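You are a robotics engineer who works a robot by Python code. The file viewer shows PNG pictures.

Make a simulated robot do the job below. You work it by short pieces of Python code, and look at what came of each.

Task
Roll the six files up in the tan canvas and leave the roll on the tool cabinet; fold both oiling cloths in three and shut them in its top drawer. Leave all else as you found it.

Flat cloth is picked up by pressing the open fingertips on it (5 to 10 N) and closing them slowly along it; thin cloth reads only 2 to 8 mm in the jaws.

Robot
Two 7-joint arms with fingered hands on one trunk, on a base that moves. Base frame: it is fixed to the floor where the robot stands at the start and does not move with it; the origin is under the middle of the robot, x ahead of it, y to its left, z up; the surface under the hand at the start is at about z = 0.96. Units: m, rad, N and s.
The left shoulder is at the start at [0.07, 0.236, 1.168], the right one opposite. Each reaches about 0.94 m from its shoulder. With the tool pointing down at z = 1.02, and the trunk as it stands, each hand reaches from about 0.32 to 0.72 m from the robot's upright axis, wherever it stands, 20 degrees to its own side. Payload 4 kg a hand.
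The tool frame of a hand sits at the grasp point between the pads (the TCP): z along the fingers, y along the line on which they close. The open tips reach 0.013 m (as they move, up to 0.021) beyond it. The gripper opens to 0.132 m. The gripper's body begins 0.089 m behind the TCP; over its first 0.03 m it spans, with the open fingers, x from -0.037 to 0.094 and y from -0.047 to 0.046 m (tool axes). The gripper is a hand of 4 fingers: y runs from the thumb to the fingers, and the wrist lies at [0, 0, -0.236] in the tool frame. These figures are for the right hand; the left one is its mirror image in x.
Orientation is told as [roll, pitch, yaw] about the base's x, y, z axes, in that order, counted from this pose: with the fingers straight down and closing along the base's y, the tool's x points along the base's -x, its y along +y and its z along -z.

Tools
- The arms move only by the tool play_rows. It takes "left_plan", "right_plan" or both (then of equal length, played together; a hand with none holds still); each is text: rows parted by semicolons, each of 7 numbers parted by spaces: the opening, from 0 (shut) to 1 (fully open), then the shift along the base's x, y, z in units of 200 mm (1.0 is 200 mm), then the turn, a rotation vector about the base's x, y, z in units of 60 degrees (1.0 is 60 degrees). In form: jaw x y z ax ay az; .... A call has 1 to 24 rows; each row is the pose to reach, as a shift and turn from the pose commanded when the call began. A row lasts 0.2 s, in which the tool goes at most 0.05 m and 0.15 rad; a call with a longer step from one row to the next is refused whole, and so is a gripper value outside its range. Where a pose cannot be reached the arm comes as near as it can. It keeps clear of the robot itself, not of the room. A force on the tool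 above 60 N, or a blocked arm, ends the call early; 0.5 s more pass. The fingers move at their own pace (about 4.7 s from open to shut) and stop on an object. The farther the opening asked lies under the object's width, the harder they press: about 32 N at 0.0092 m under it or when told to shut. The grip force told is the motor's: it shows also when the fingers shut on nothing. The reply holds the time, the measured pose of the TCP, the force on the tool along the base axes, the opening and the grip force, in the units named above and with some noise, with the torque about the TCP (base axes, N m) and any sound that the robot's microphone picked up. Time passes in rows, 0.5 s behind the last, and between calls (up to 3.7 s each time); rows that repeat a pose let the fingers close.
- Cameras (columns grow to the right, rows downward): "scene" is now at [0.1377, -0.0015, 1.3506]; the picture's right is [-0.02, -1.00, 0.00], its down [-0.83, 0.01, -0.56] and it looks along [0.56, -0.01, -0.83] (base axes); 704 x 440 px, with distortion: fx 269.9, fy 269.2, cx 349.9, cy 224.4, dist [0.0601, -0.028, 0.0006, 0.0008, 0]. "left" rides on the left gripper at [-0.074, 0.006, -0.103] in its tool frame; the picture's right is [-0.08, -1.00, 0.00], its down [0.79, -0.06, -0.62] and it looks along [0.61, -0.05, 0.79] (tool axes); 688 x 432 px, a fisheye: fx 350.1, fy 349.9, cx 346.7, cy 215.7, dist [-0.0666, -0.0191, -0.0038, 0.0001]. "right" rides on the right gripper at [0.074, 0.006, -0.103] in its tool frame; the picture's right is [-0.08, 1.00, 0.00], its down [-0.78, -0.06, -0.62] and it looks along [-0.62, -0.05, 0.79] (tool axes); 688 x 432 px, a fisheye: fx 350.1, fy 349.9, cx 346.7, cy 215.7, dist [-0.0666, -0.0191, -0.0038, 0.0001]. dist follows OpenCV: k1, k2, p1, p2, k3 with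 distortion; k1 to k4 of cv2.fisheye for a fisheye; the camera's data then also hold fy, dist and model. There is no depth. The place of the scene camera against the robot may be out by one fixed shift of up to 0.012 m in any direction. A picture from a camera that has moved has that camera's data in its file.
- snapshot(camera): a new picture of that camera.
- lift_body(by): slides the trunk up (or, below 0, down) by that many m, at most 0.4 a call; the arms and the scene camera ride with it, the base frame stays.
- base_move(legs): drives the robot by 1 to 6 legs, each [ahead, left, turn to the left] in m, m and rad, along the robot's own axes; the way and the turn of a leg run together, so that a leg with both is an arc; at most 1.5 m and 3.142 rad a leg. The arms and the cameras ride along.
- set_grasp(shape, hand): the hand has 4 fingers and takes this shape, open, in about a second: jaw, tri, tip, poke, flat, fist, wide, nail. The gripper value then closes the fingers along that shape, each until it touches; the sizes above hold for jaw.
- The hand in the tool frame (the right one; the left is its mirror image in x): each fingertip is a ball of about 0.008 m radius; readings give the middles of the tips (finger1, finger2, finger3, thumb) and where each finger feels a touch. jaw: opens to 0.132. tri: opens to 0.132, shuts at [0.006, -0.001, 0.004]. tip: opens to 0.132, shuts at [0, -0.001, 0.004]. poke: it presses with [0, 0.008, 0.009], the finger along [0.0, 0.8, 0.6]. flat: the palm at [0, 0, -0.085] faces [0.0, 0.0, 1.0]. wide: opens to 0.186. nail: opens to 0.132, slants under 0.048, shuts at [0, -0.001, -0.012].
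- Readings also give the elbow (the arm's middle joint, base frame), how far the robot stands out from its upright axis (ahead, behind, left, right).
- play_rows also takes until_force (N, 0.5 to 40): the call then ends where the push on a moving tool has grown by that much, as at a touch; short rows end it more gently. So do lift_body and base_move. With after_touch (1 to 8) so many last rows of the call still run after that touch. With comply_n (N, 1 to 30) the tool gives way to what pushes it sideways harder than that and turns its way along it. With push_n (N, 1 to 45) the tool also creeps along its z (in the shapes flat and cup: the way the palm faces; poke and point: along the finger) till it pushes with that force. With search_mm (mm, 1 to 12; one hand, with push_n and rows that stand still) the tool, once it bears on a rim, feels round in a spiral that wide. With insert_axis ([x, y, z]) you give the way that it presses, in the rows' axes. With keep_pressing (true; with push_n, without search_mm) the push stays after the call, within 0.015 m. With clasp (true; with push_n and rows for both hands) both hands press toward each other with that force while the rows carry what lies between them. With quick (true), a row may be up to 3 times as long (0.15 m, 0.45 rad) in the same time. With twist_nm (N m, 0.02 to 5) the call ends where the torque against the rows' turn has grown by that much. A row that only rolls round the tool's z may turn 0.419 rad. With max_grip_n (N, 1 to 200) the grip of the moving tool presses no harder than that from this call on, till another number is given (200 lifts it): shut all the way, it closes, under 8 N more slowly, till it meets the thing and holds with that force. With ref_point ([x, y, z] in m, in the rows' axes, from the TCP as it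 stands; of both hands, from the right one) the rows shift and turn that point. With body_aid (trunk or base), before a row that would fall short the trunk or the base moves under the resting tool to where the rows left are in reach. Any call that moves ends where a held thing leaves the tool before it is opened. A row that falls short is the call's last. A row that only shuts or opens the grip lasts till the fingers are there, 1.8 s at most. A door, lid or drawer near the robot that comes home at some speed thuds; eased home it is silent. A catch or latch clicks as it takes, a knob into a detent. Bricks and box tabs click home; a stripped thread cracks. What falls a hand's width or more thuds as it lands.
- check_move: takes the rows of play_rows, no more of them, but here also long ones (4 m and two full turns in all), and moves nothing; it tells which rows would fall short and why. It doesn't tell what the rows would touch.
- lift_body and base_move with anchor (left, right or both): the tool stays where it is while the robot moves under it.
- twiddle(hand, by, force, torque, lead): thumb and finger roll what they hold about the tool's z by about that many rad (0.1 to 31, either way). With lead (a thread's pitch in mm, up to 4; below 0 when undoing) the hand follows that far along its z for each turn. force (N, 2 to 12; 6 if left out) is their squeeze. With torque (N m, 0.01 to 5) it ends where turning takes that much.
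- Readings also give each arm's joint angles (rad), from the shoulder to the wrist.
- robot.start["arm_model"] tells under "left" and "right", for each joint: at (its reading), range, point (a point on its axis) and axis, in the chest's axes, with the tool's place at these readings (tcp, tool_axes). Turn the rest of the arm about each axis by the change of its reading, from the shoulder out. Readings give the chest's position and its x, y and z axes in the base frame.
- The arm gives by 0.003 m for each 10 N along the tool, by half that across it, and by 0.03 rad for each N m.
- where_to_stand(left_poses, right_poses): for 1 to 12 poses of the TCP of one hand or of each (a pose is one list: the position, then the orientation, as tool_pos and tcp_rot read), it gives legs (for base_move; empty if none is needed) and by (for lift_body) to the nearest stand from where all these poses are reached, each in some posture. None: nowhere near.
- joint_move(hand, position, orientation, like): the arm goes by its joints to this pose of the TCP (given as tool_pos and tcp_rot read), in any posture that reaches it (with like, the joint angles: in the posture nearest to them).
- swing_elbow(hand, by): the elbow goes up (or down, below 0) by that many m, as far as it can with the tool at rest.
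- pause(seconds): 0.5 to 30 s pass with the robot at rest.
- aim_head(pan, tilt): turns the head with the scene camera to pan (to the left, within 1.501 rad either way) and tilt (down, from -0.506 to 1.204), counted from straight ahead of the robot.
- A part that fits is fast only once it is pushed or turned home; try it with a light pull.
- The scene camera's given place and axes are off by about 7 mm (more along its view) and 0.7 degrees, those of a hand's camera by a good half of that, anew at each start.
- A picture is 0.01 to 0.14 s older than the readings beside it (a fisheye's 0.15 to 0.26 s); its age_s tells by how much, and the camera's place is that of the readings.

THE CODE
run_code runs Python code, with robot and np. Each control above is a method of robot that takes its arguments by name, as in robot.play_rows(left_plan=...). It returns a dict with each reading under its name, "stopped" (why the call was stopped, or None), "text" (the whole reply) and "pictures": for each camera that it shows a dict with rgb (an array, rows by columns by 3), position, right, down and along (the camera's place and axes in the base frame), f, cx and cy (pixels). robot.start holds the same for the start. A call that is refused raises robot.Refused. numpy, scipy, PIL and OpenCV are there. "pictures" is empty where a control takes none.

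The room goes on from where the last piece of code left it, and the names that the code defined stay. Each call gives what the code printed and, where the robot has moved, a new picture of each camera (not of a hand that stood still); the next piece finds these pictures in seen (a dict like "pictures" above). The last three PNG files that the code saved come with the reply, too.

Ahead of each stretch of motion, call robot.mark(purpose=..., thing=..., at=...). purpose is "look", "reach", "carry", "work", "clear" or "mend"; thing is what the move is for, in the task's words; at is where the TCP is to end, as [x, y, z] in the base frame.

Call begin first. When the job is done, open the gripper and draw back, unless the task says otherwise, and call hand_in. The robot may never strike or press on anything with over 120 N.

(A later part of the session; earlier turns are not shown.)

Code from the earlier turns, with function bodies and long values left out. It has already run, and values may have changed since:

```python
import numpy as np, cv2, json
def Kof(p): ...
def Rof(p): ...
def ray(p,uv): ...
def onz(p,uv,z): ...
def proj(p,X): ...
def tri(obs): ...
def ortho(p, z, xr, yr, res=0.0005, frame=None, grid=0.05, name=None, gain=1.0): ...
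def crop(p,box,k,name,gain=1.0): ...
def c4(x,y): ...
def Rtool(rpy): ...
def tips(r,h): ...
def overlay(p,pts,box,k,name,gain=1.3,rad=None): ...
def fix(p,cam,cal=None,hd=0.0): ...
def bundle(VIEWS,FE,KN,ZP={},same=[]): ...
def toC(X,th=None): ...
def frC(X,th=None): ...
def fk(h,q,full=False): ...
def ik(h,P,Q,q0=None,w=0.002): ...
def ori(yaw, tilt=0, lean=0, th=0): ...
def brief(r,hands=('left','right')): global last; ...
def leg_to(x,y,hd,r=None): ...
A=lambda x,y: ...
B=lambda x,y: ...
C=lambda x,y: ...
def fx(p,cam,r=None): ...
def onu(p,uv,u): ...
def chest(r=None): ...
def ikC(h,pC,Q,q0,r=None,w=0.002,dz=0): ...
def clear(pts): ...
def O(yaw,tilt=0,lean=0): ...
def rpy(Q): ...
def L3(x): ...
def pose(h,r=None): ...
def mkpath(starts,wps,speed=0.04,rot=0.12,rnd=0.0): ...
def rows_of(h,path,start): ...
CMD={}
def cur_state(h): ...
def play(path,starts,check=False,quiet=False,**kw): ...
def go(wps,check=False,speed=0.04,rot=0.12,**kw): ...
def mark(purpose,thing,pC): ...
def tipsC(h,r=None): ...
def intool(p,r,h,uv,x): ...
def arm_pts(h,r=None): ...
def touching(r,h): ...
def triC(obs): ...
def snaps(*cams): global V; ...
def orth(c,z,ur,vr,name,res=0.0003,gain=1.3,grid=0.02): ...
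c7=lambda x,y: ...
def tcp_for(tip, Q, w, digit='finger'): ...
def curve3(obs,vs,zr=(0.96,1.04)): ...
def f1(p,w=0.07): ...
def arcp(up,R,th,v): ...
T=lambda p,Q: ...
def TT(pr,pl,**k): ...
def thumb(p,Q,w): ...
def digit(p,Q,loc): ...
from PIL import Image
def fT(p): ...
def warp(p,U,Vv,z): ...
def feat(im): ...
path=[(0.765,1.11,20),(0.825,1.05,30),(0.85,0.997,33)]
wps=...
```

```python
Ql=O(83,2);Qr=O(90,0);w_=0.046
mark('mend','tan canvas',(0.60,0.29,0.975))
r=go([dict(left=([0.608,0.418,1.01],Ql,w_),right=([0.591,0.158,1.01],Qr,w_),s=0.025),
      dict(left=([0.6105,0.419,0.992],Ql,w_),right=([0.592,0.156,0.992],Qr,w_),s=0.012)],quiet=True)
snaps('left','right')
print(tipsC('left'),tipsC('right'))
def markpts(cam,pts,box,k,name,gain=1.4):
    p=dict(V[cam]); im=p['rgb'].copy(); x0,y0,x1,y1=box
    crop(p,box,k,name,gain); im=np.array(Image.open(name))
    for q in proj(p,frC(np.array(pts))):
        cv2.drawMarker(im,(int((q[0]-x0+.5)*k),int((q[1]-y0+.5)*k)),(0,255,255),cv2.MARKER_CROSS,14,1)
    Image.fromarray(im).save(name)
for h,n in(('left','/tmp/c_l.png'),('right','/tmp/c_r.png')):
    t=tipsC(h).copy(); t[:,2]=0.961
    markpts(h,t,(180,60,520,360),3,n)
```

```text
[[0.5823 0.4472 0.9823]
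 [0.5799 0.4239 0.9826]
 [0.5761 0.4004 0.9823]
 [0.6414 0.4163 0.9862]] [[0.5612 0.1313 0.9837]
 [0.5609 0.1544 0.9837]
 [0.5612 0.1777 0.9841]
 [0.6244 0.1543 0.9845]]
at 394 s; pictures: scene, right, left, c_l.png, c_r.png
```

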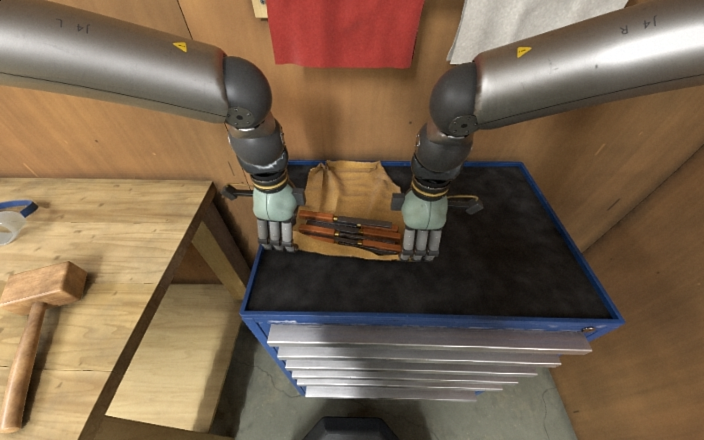

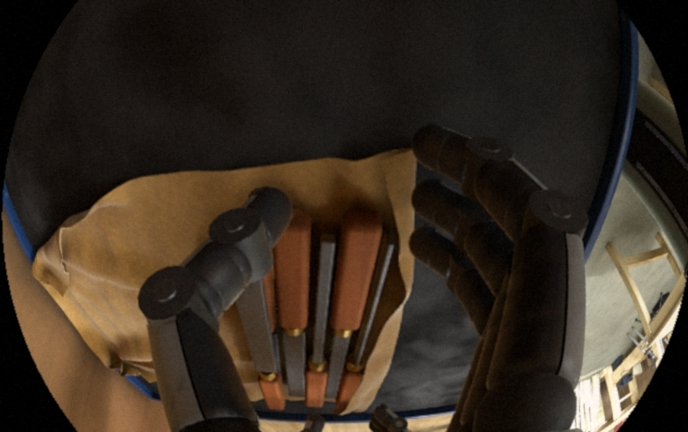

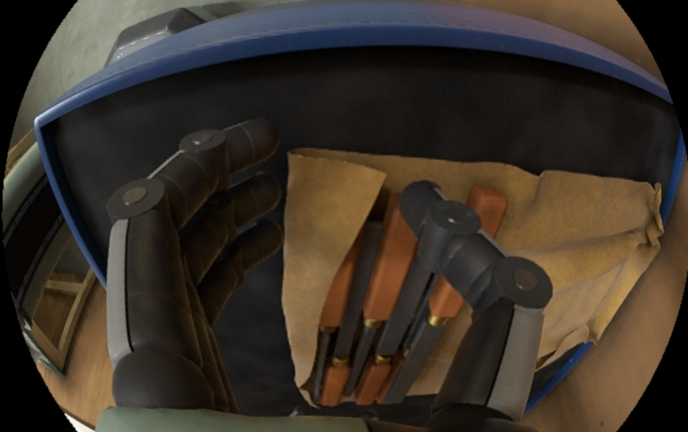

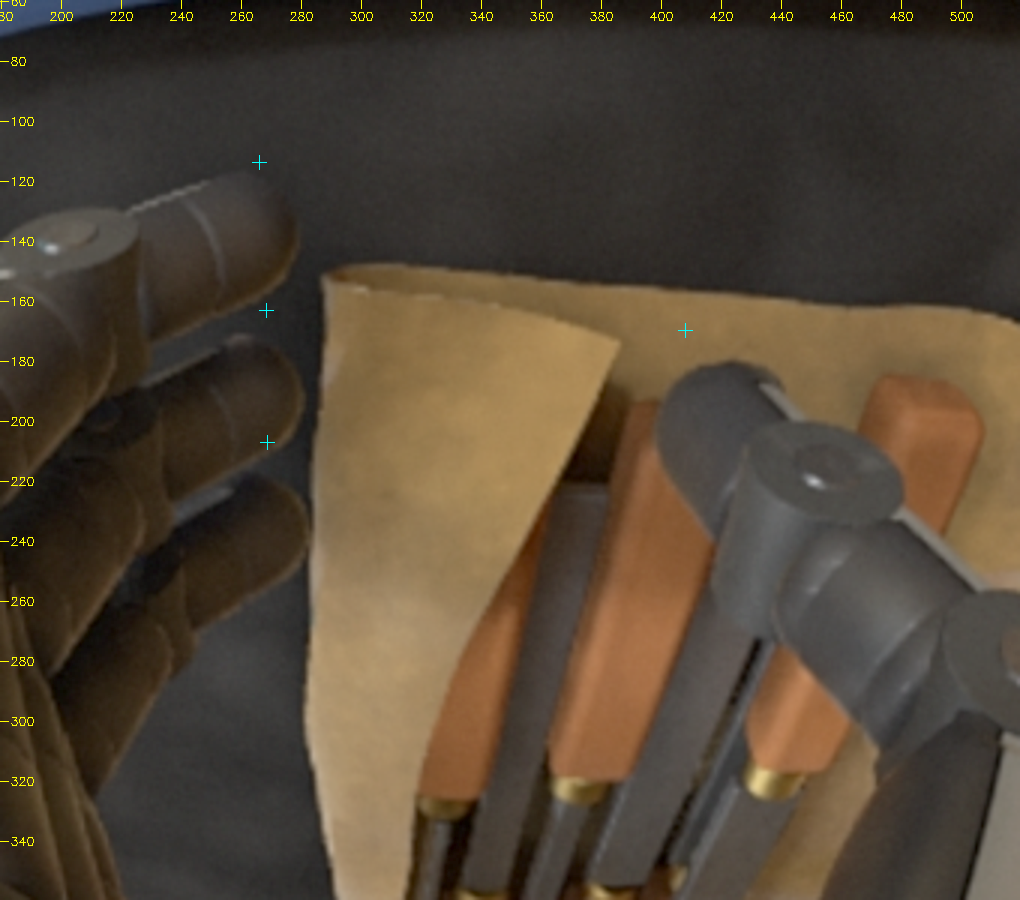

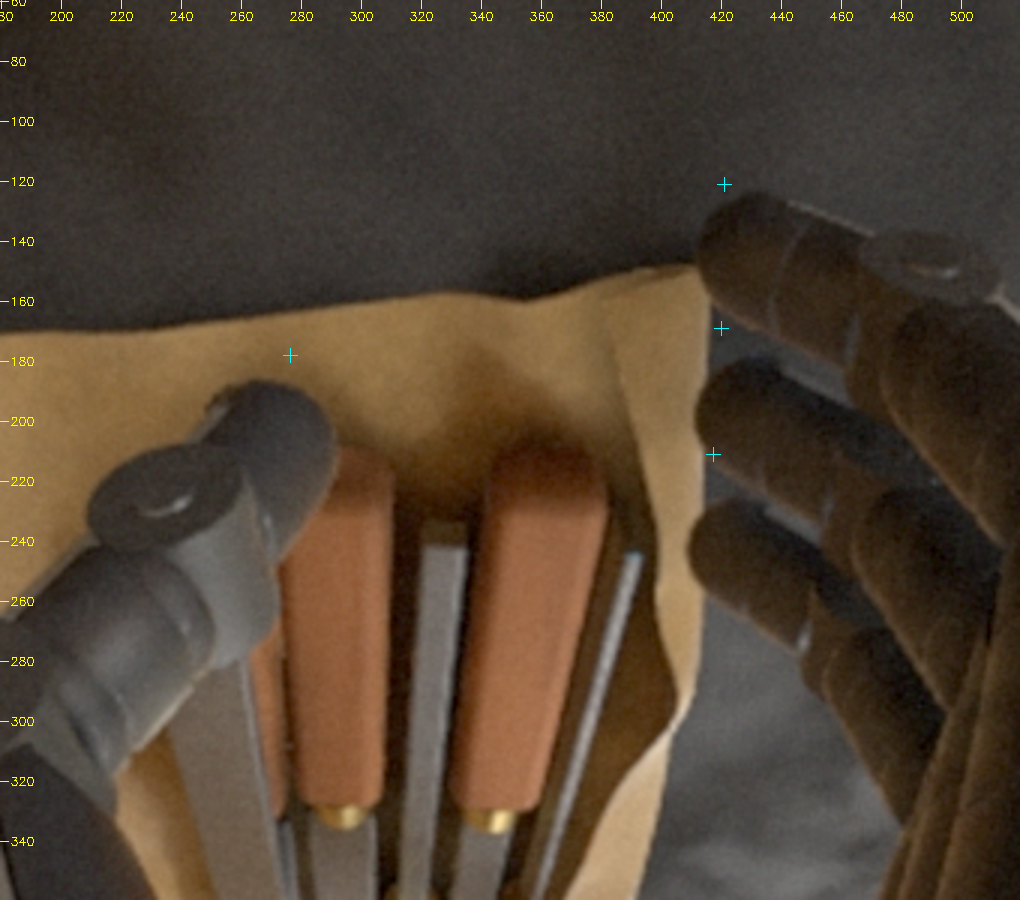

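```python
Ql=O(83,5);Qr=O(90,0)
r=go([dict(left=([0.6115,0.418,0.977],Ql,w_),right=([0.592,0.158,0.975],Qr,w_),n=3)],until_force=5)
CMD.clear(); a,b=pose('right')[0],pose('left')[0]; print(a,b)
if a[2]<0.978 and b[2]<0.98:
    r=go([dict(right=(a,Qr,w_),left=(b,Ql,w_),n=3),
      dict(right=(a+[-0.013,0,0],Qr,0.0),left=(b+[-0.013,0.0016,-0.001],O(83,2),0.0),n=11),
      dict(right=(None,None,None),left=(None,None,None),n=3)],push_n=5,max_grip_n=12)
CMD.clear()
snaps()
crop(V['right'],(180,60,500,340),3,'/tmp/c_r.png',1.4)
crop(V['left'],(180,60,500,340),3,'/tmp/c_l.png',1.3)
```

```text
t 395.3 stopped: stopped in row 3 (left hand): the force on the tool changed by as much as was asked; the commanded pose now lies on the row's line, as far along as the tool got base [0.1633, 0.235, -0.249] chest z 1.2698
  left C [0.6115 0.4188 0.9755] rot [-0.087, -0.01, 1.197] F [-0.1  0.2  0.8] w 0.045 gf 0.1 q [2.101, 0.475, -2.224, 1.965, -1.023, 0.199, -0.279]
  right C [0.5922 0.1562 0.9732] rot [0.0, -0.002, 1.319] F [-0.1 -0.4  0.3] w 0.0443 gf 0.1 q [2.107, 0.377, -2.232, 1.934, -0.984, 0.311, -0.084]
   > left joints allow a turn about the tool's z of: [2.793, -3.316]
   > right joints allow a turn about the tool's z of: [3.142, -2.967]
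   > stops so far: 1, the hardest at 90 N
   > stopped in row 3 (left hand): the force on the tool changed by as much as was asked; the commanded pose now lies on the row's line, as far along as the tool got
[0.5922 0.1562 0.9732] [0.6115 0.4188 0.9755]
t 397.2 stopped: stopped in row 7 (right hand): the held thing left the tool; the commanded pose is now the measured one base [0.1633, 0.235, -0.249] chest z 1.2697
  left C [0.6082 0.4194 0.9731] rot [-0.075, -0.007, 1.198] F [-0.1  0.1  0.5] w 0.0236 gf 12.0 q [2.096, 0.478, -2.224, 1.965, -1.023, 0.204, -0.283]
  right C [0.5892 0.1571 0.9709] rot [0.0, -0.002, 1.319] F [-0.1 -0.2  0.1] w 0.0223 gf 12.8 q [2.103, 0.377, -2.229, 1.944, -0.984, 0.302, -0.075]
   > left joints allow a turn about the tool's z of: [2.793, -3.316]
   > right joints allow a turn about the tool's z of: [3.142, -2.967]
   > stops so far: 1, the hardest at 90 N
   > stopped in row 7 (right hand): the held thing left the tool; the commanded pose is now the measured one
at 398 s; pictures: scene, right, left, c_r.png, c_l.png
```

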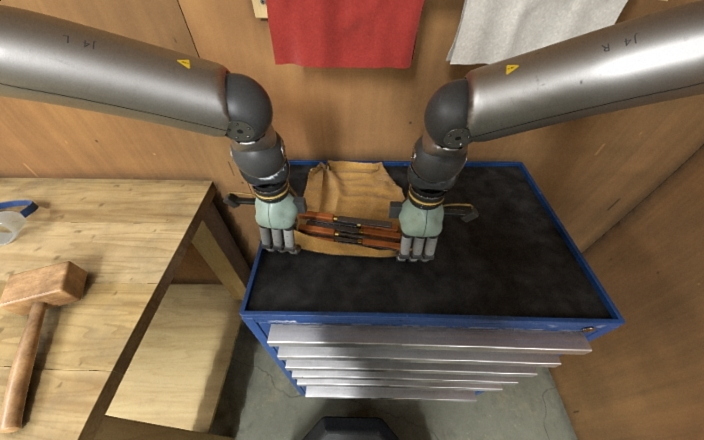

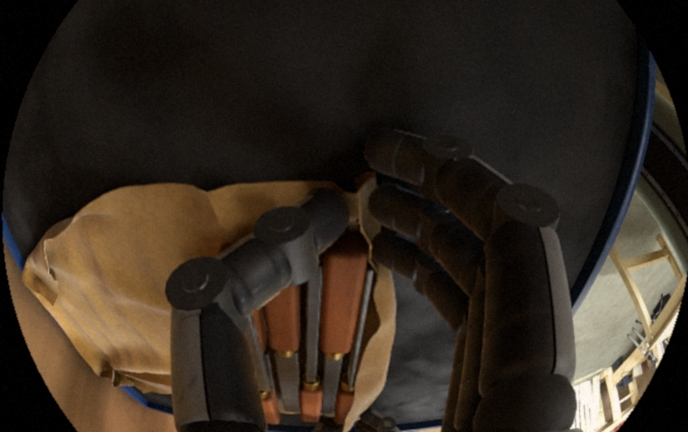

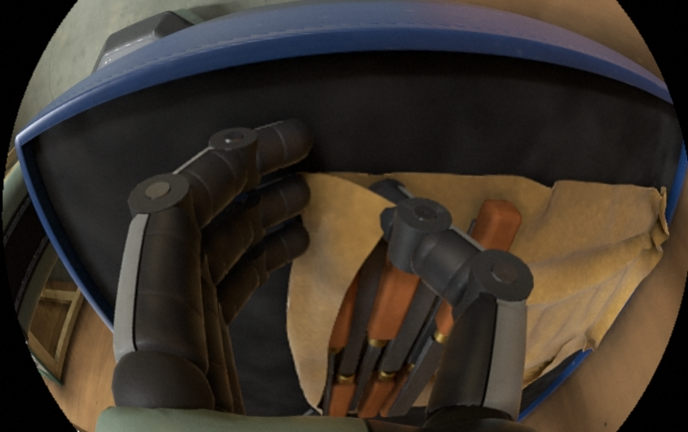

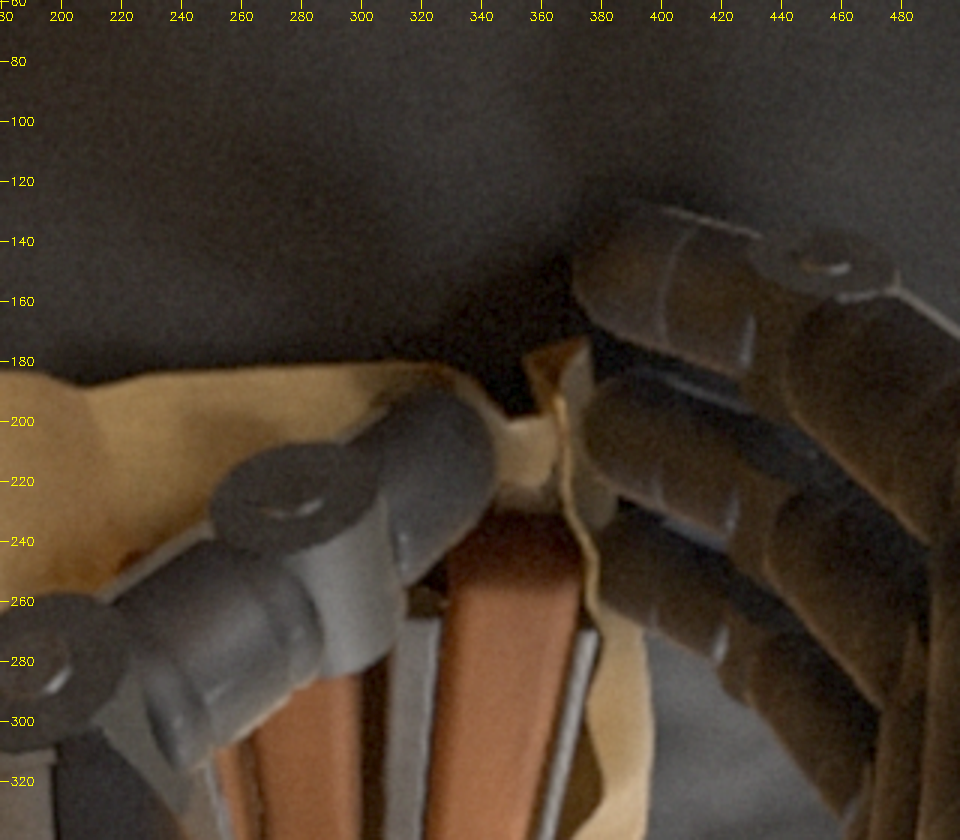

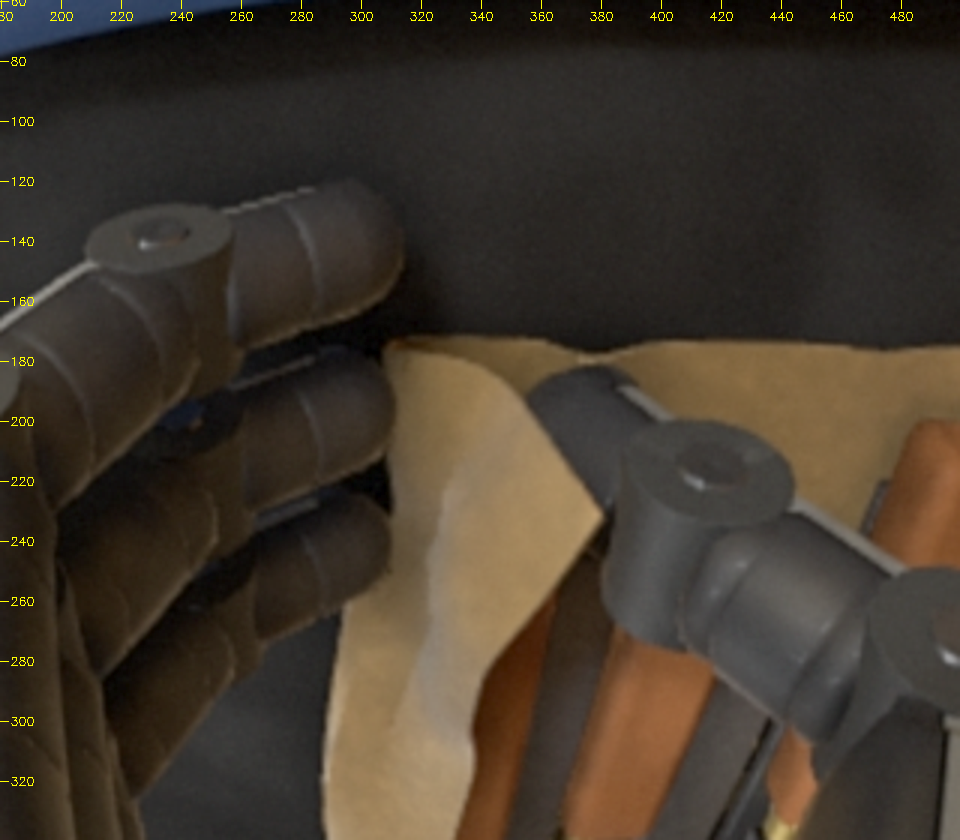

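```python
CMD.clear(); a,b=pose('right')[0],pose('left')[0]; print(tipsC('left'),tipsC('right'))
a2=np.array([a[0]-0.002,0.1615,0.9745]); b2=np.array([b[0]-0.003,0.4145,0.9755])
r=go([dict(right=(a2,Qr,0.02),left=(b2,O(83,3),0.02),n=2),
      dict(right=(a2+[-0.006,0.001,0],Qr,0.0),left=(b2+[-0.008,0.0,0],O(83,1),0.0),n=6),
      dict(right=(None,None,None),left=(None,None,None),n=3)],max_grip_n=12)
CMD.clear()
snaps()
crop(V['right'],(180,60,500,340),3,'/tmp/c_r.png',1.4)
crop(V['left'],(180,60,500,340),3,'/tmp/c_l.png',1.3)
```

```text
[[0.594  0.4451 0.9683]
 [0.5924 0.4218 0.9674]
 [0.5878 0.3986 0.9678]
 [0.6209 0.4175 0.9748]] [[0.5717 0.1336 0.9681]
 [0.5725 0.1569 0.9668]
 [0.5726 0.1801 0.9663]
 [0.6015 0.157  0.9711]]
t 400.9 stopped: None base [0.1633, 0.235, -0.249] chest z 1.2698
  left C [0.5977 0.4141 0.9753] rot [-0.021, -0.002, 1.196] F [ 0.1 -0.2  0.3] w 0.0031 gf 6.9 q [2.093, 0.464, -2.21, 1.951, -1.042, 0.269, -0.281]
  right C [0.5812 0.1624 0.9746] rot [0.0, -0.002, 1.319] F [-0.1 -0.3  0.1] w 0.0034 gf 11.8 q [2.108, 0.375, -2.213, 1.969, -0.991, 0.298, -0.049]
   > left_mean force: [0.14, -0.03, 0.36]
   > right_mean force: [-0.13, -0.43, 0.22]
   > left joints allow a turn about the tool's z of: [2.793, -3.316]
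   > right joints allow a turn about the tool's z of: [3.142, -2.967]
   > stops so far: 1, the hardest at 90 N
at 401 s; pictures: scene, right, left, c_r.png, c_l.png
```

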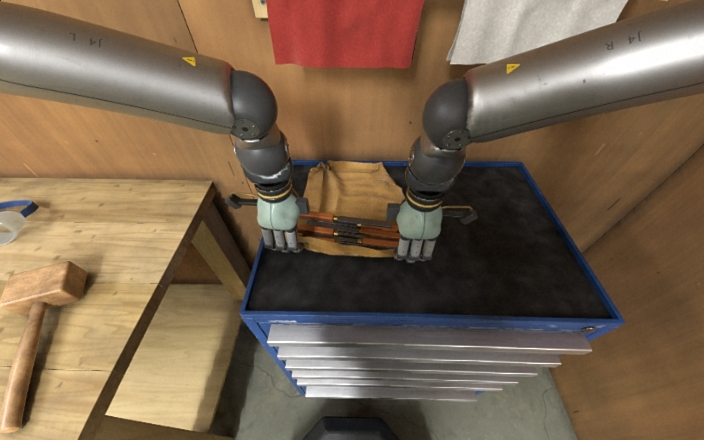

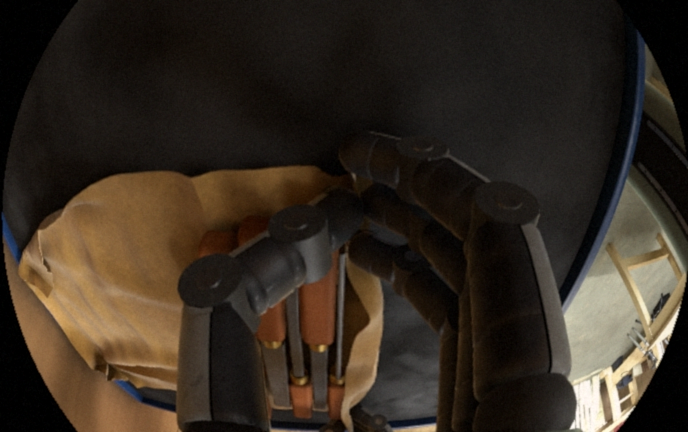

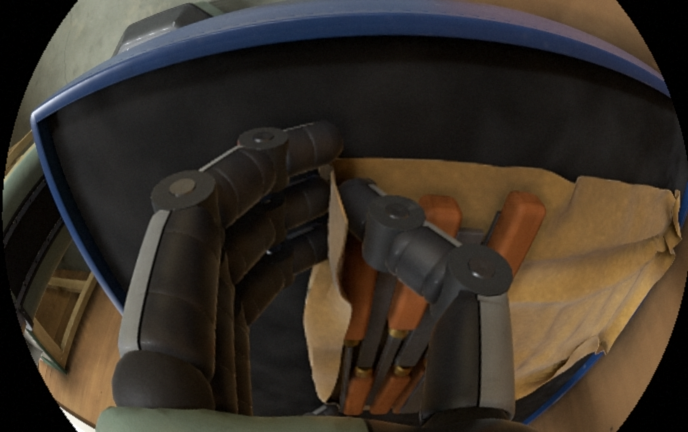

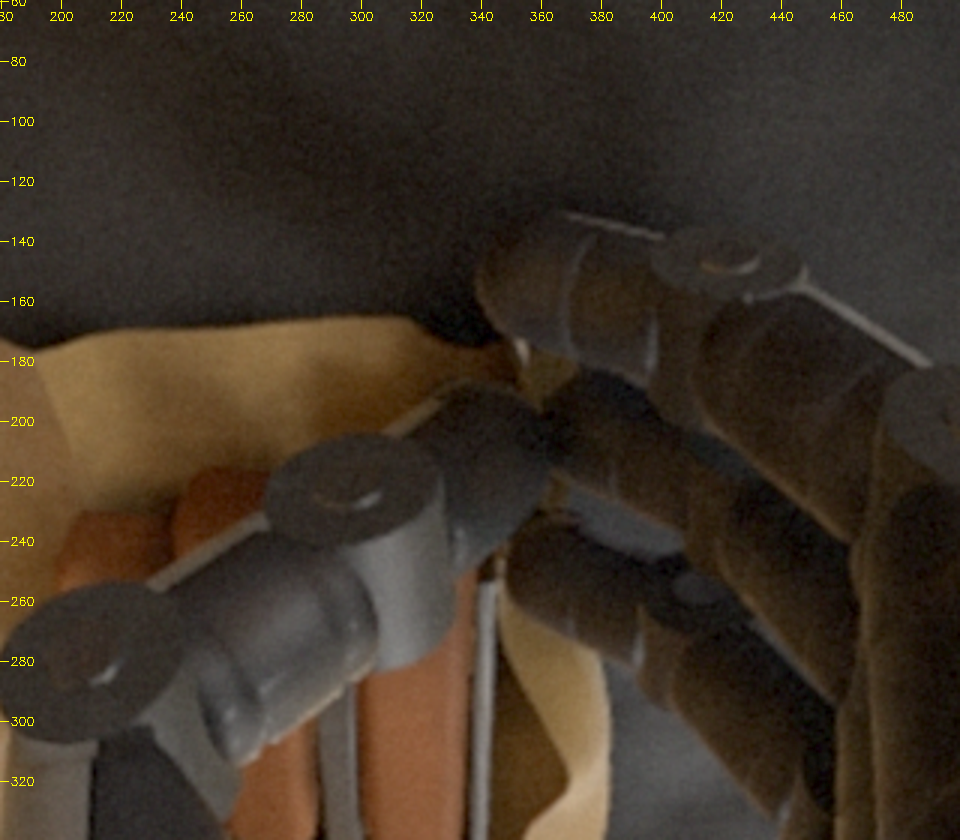

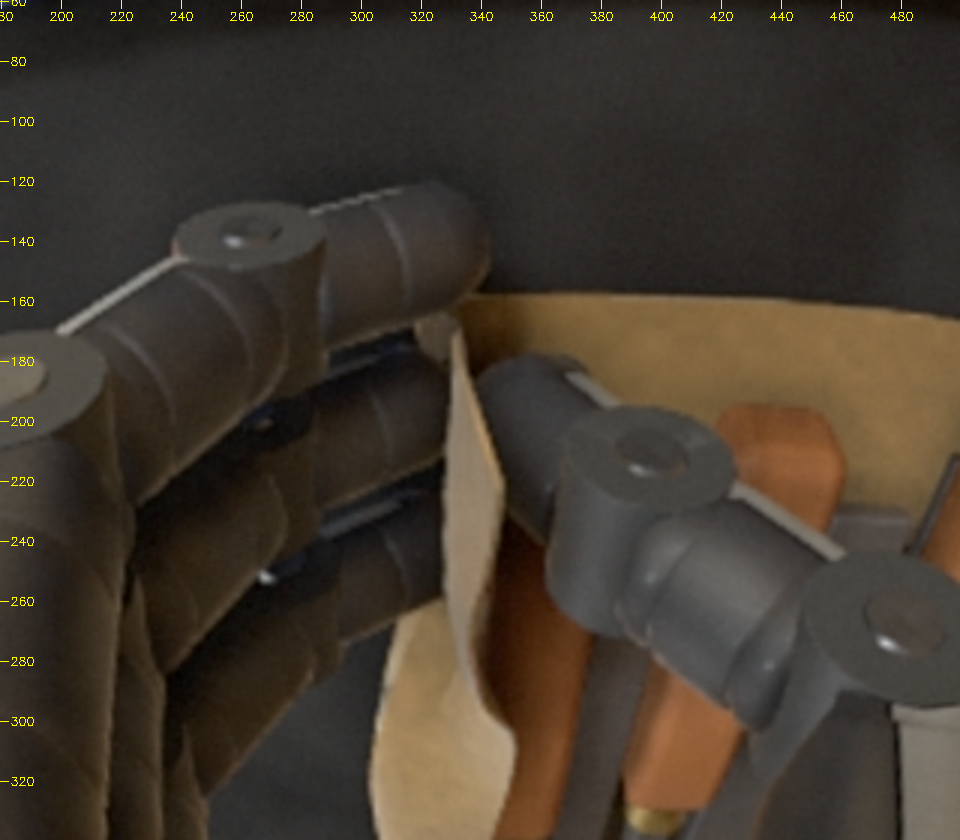

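```python
CMD.clear(); a,b=pose('right')[0],pose('left')[0]; print(a,b,last['clock'])
mark('mend','tan canvas',(0.565,0.29,0.99))
r=go([dict(right=(a+[-0.004,0,0.006],O(90,0),0),left=(b+[-0.006,0,0.006],O(84,0),0),n=3),
      dict(right=(a+[-0.016,0,0.016],O(90,0),0),left=(b+[-0.026,0.001,0.016],O(86,0),0),n=4)],max_grip_n=14)
snaps()
crop(V['right'],(180,60,500,400),3,'/tmp/c_r.png',1.4)
crop(V['left'],(180,60,500,400),3,'/tmp/c_l.png',1.3)
crop(V['scene'],(250,170,450,290),7,'/tmp/sc.png',1.2)
```

```text
[0.5812 0.1624 0.9746] [0.5977 0.4141 0.9753] 400.9
t 402.9 stopped: None base [0.1633, 0.235, -0.249] chest z 1.2698
  left C [0.5722 0.4152 0.991 ] rot [0.003, 0.003, 1.248] F [ 0.5  0.2 -0.1] w 0.0 gf 14.2 q [2.124, 0.499, -2.173, 2.03, -1.079, 0.297, -0.188]
  right C [0.5648 0.1622 0.9907] rot [0.0, -0.002, 1.319] F [ 0.1 -0.5  0. ] w 0.0 gf 14.1 q [2.145, 0.4, -2.183, 2.033, -1.012, 0.311, -0.009]
   > left joints allow a turn about the tool's z of: [2.793, -3.142]
   > right joints allow a turn about the tool's z of: [3.142, -3.142]
   > stops so far: 1, the hardest at 90 N
at 403 s; pictures: scene, right, left, c_r.png, c_l.png, sc.png
```

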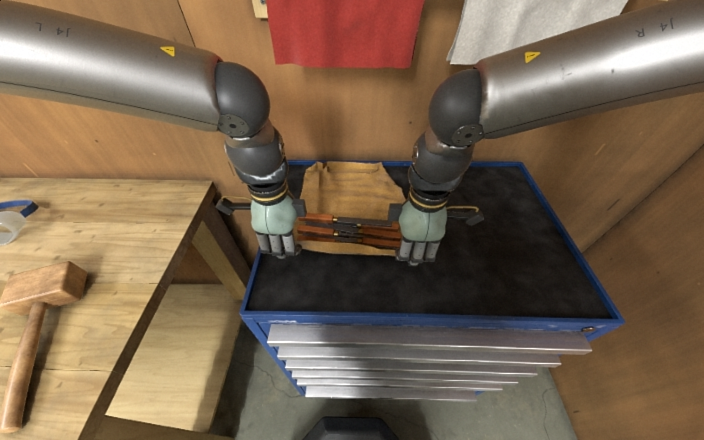

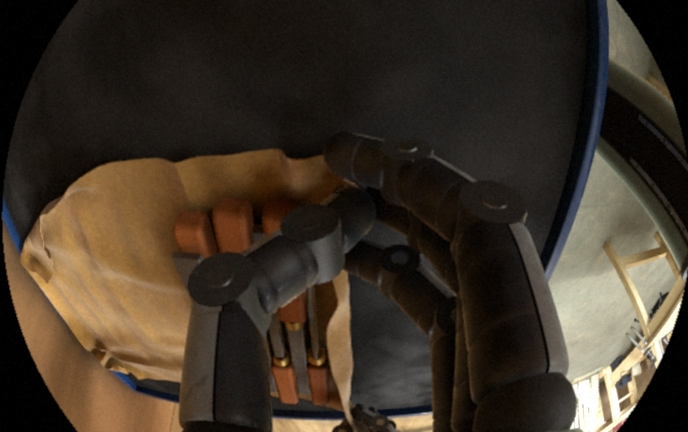

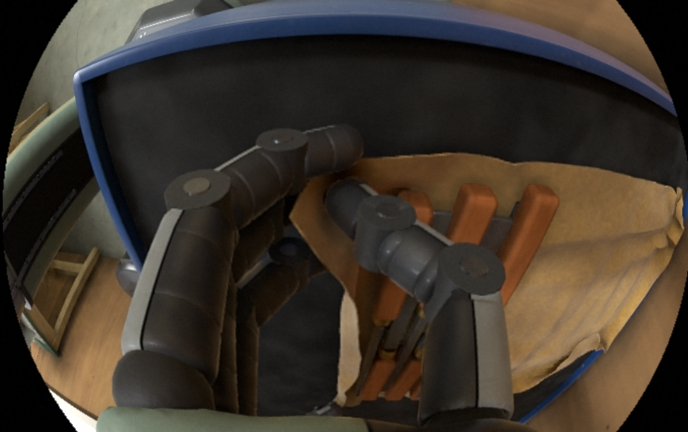

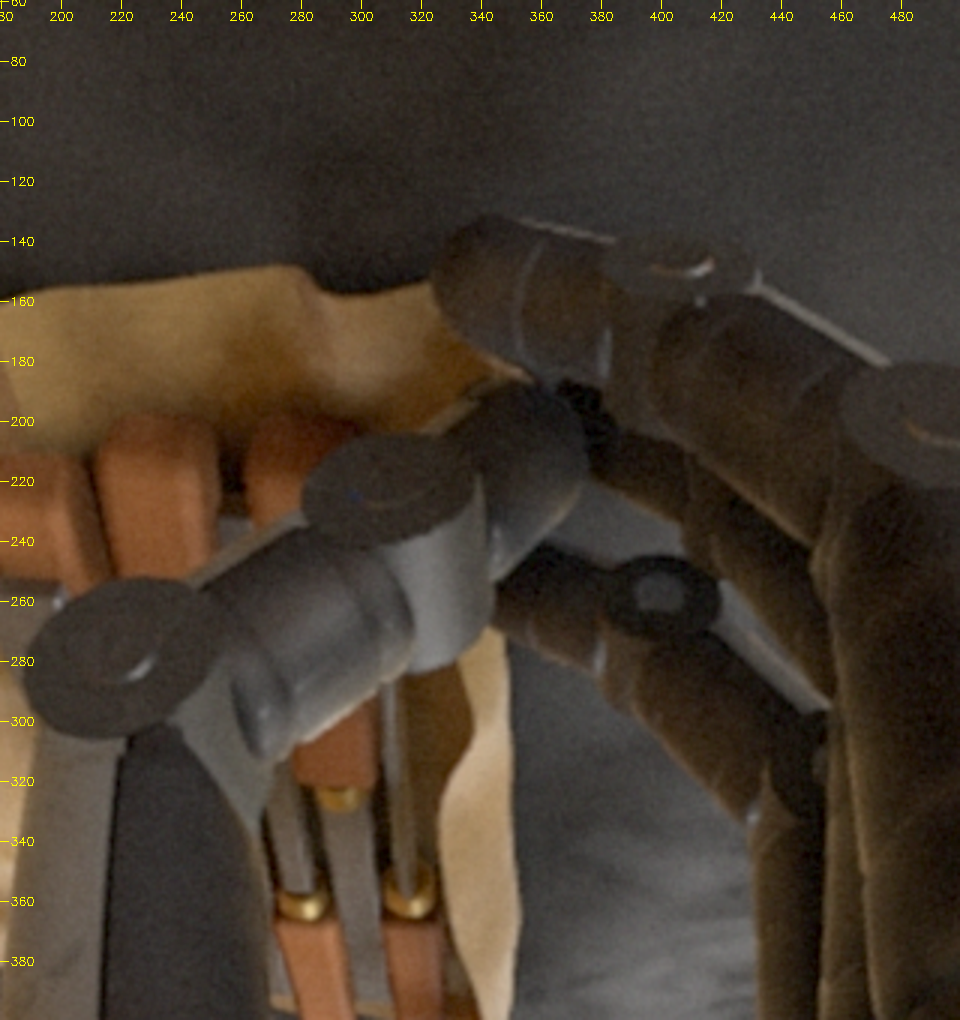

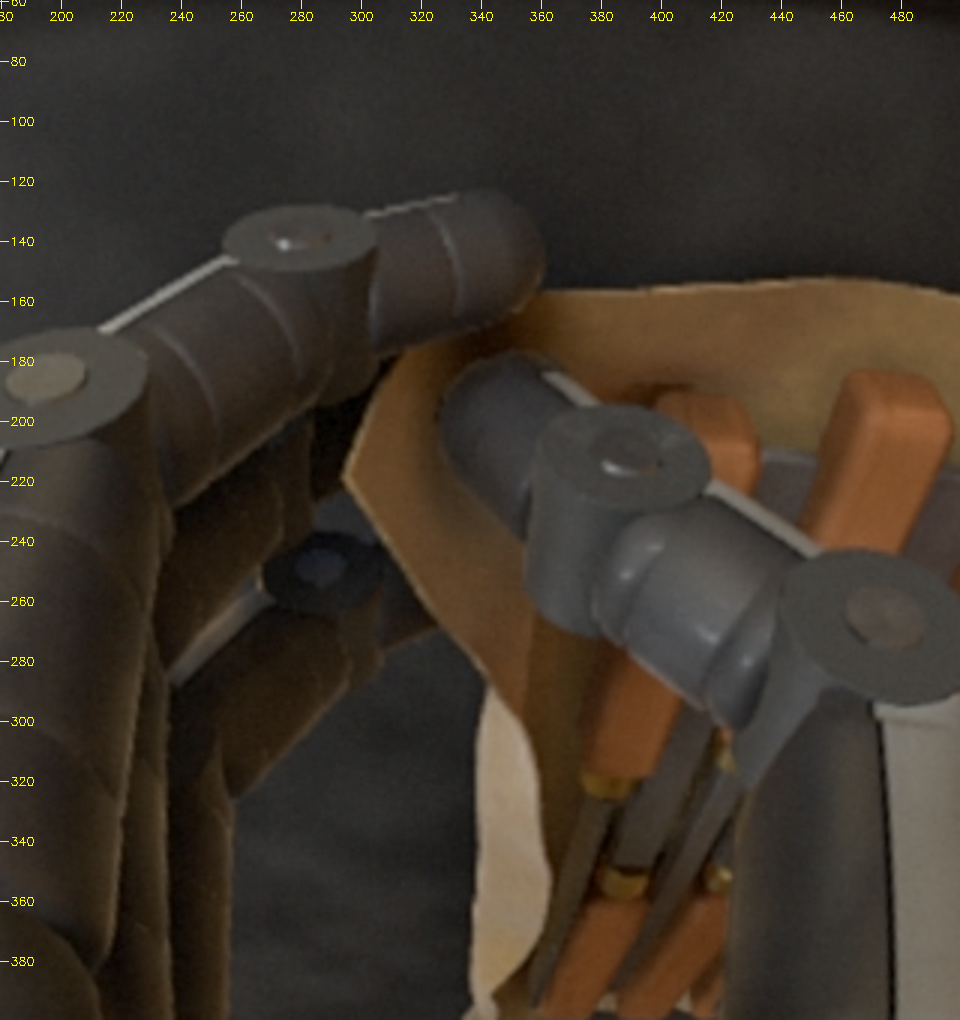

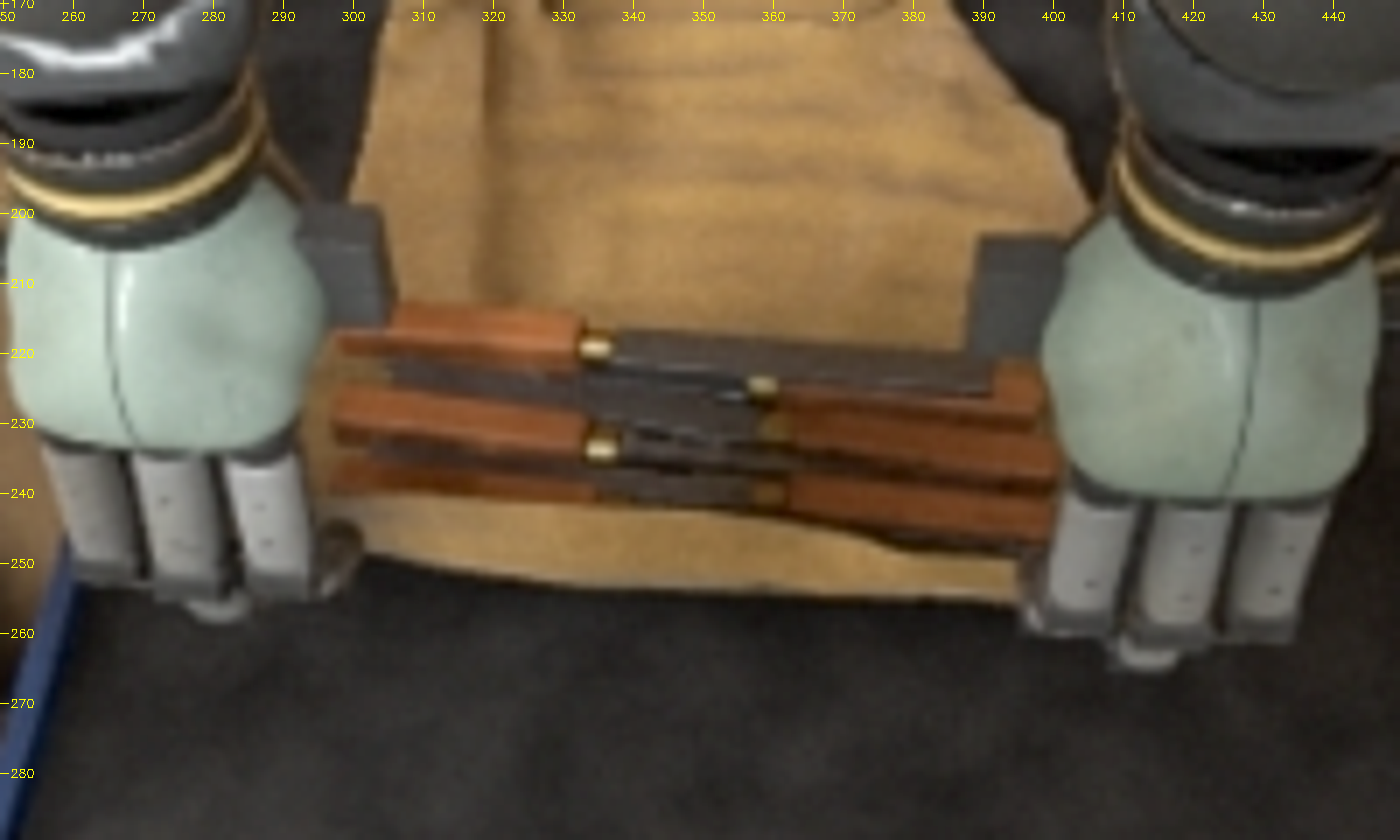

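```python
a,b=pose('right')[0],pose('left')[0]
mark('mend','tan canvas',(0.54,0.29,0.99))
r=go([dict(right=(a+[-0.024,0,0.0],O(90,0),0),left=(b+[-0.026,0.0,0.0],O(88,0),0),n=4)],max_grip_n=14)
snaps()
crop(V['right'],(180,60,500,400),3,'/tmp/c_r.png',1.4)
crop(V['scene'],(250,170,450,290),7,'/tmp/sc.png',1.2)
```

```text
t 404.4 stopped: None base [0.1633, 0.235, -0.249] chest z 1.2698
  left C [0.5459 0.4159 0.9915] rot [0.005, 0.002, 1.286] F [ 0.7 -0.1  0.1] w 0.0 gf 13.9 q [2.131, 0.529, -2.152, 2.122, -1.089, 0.271, -0.089]
  right C [0.5407 0.1621 0.9911] rot [-0.002, -0.002, 1.319] F [ 0.5 -0.2  0.1] w 0.0 gf 14.4 q [2.154, 0.421, -2.162, 2.119, -1.019, 0.281, 0.051]
   > left joints allow a turn about the tool's z of: [2.967, -3.142]
   > right joints allow a turn about the tool's z of: [2.967, -3.142]
   > stops so far: 1, the hardest at 90 N
at 405 s; pictures: scene, right, left, c_r.png, sc.png
```

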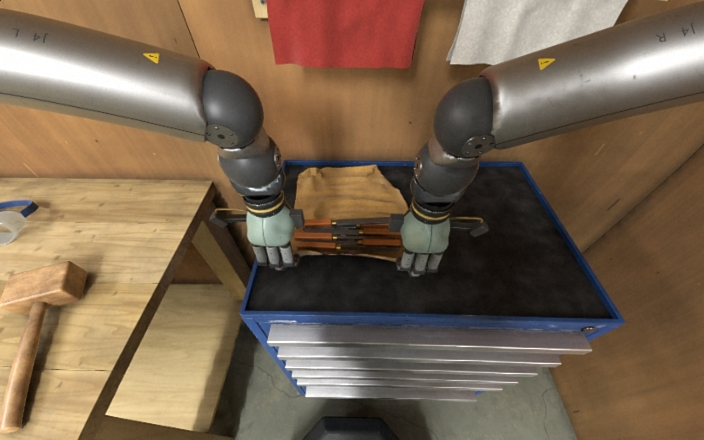

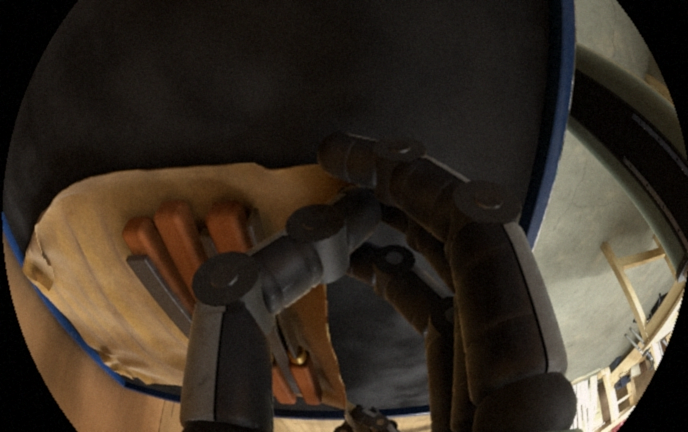

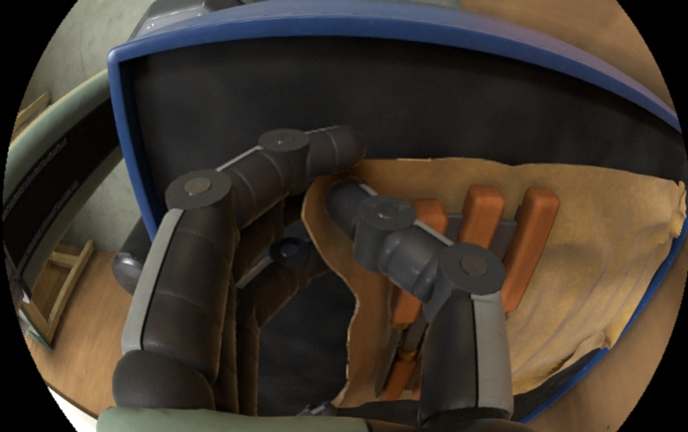

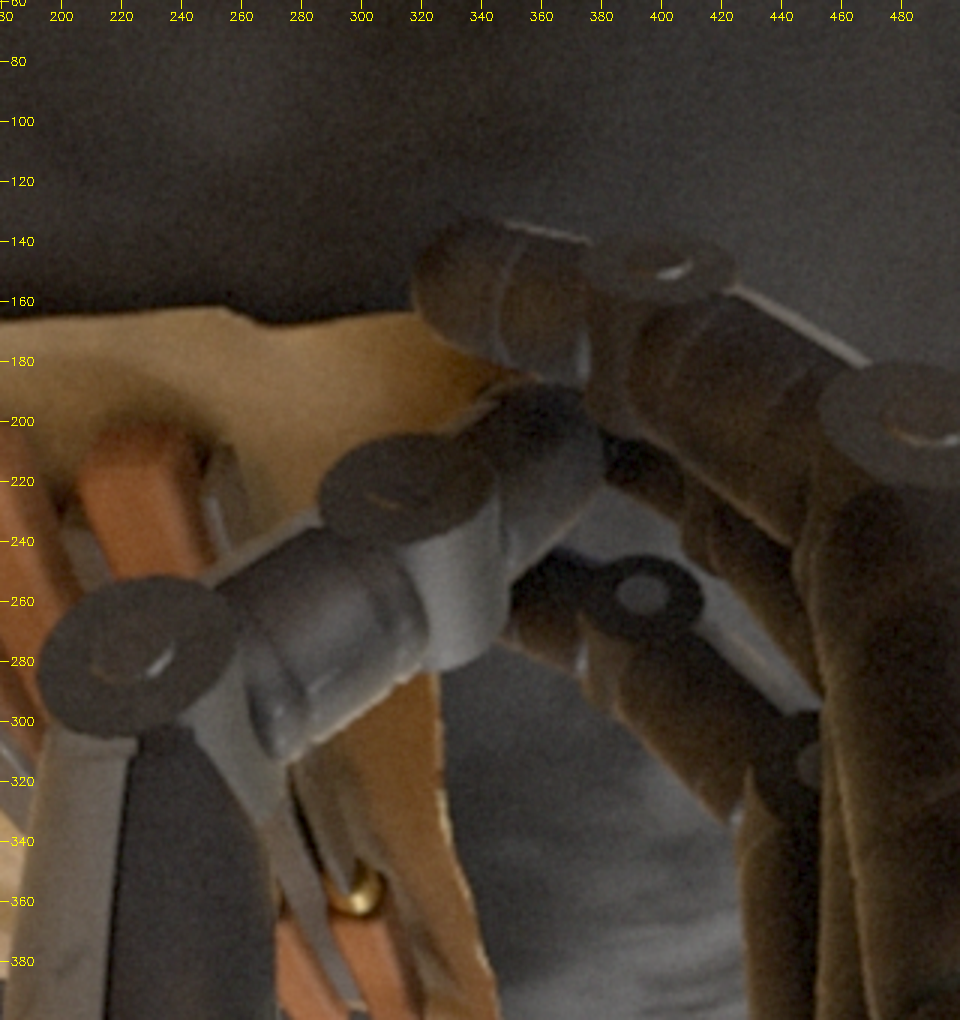

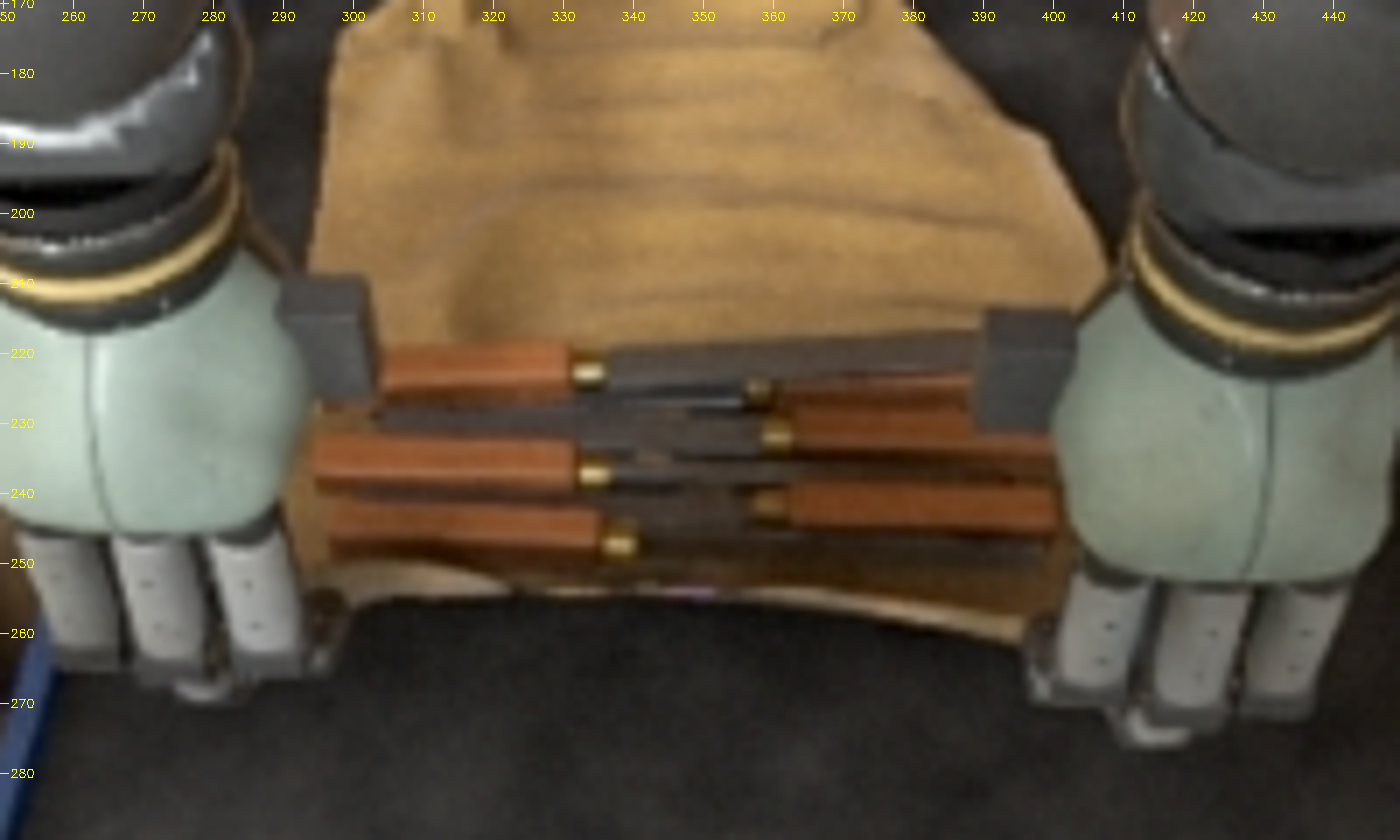

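```python
mark('work','tan canvas',(0.53,0.29,1.04))
Q=O(90,0)
r=go([dict(right=([0.525,0.160,0.985],Q,0),left=([0.532,0.417,0.985],Q,0),n=2),
      dict(right=([0.484,0.159,0.985],Q,0),left=([0.494,0.417,0.985],Q,0),n=5)],max_grip_n=16,quiet=True)
snaps('scene'); orth('scene',0.968,(0.45,0.86),(0.08,0.50),'/tmp/o1.png',res=0.0004)
r=go([dict(right=([0.496,0.159,1.008],Q,0),left=([0.503,0.417,1.003],Q,0),n=3),
      dict(right=([0.528,0.159,1.032],Q,0),left=([0.530,0.417,1.024],Q,0),n=4)])
snaps()
crop(V['right'],(100,60,500,400),3,'/tmp/c_r.png',1.4)
crop(V['left'],(200,60,600,400),3,'/tmp/c_l.png',1.3)
```

```text
t 408.4 stopped: None base [0.1633, 0.235, -0.249] chest z 1.2705
  left C [0.5308 0.4168 1.0239] rot [0.01, 0.002, 1.319] F [-0.1 -0.5 -0.2] w 0.0 gf 16.1 q [2.211, 0.555, -2.124, 2.182, -1.112, 0.342, -0.019]
  right C [0.5281 0.1592 1.0322] rot [0.0, -0.002, 1.319] F [0.2 0.3 0.2] w 0.0 gf 16.0 q [2.239, 0.457, -2.112, 2.169, -1.061, 0.37, 0.077]
   > left joints allow a turn about the tool's z of: [2.967, -2.967]
   > right joints allow a turn about the tool's z of: [2.967, -3.142]
   > stops so far: 1, the hardest at 90 N
at 408 s; pictures: scene, right, left, o1.png, c_r.png, c_l.png
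```

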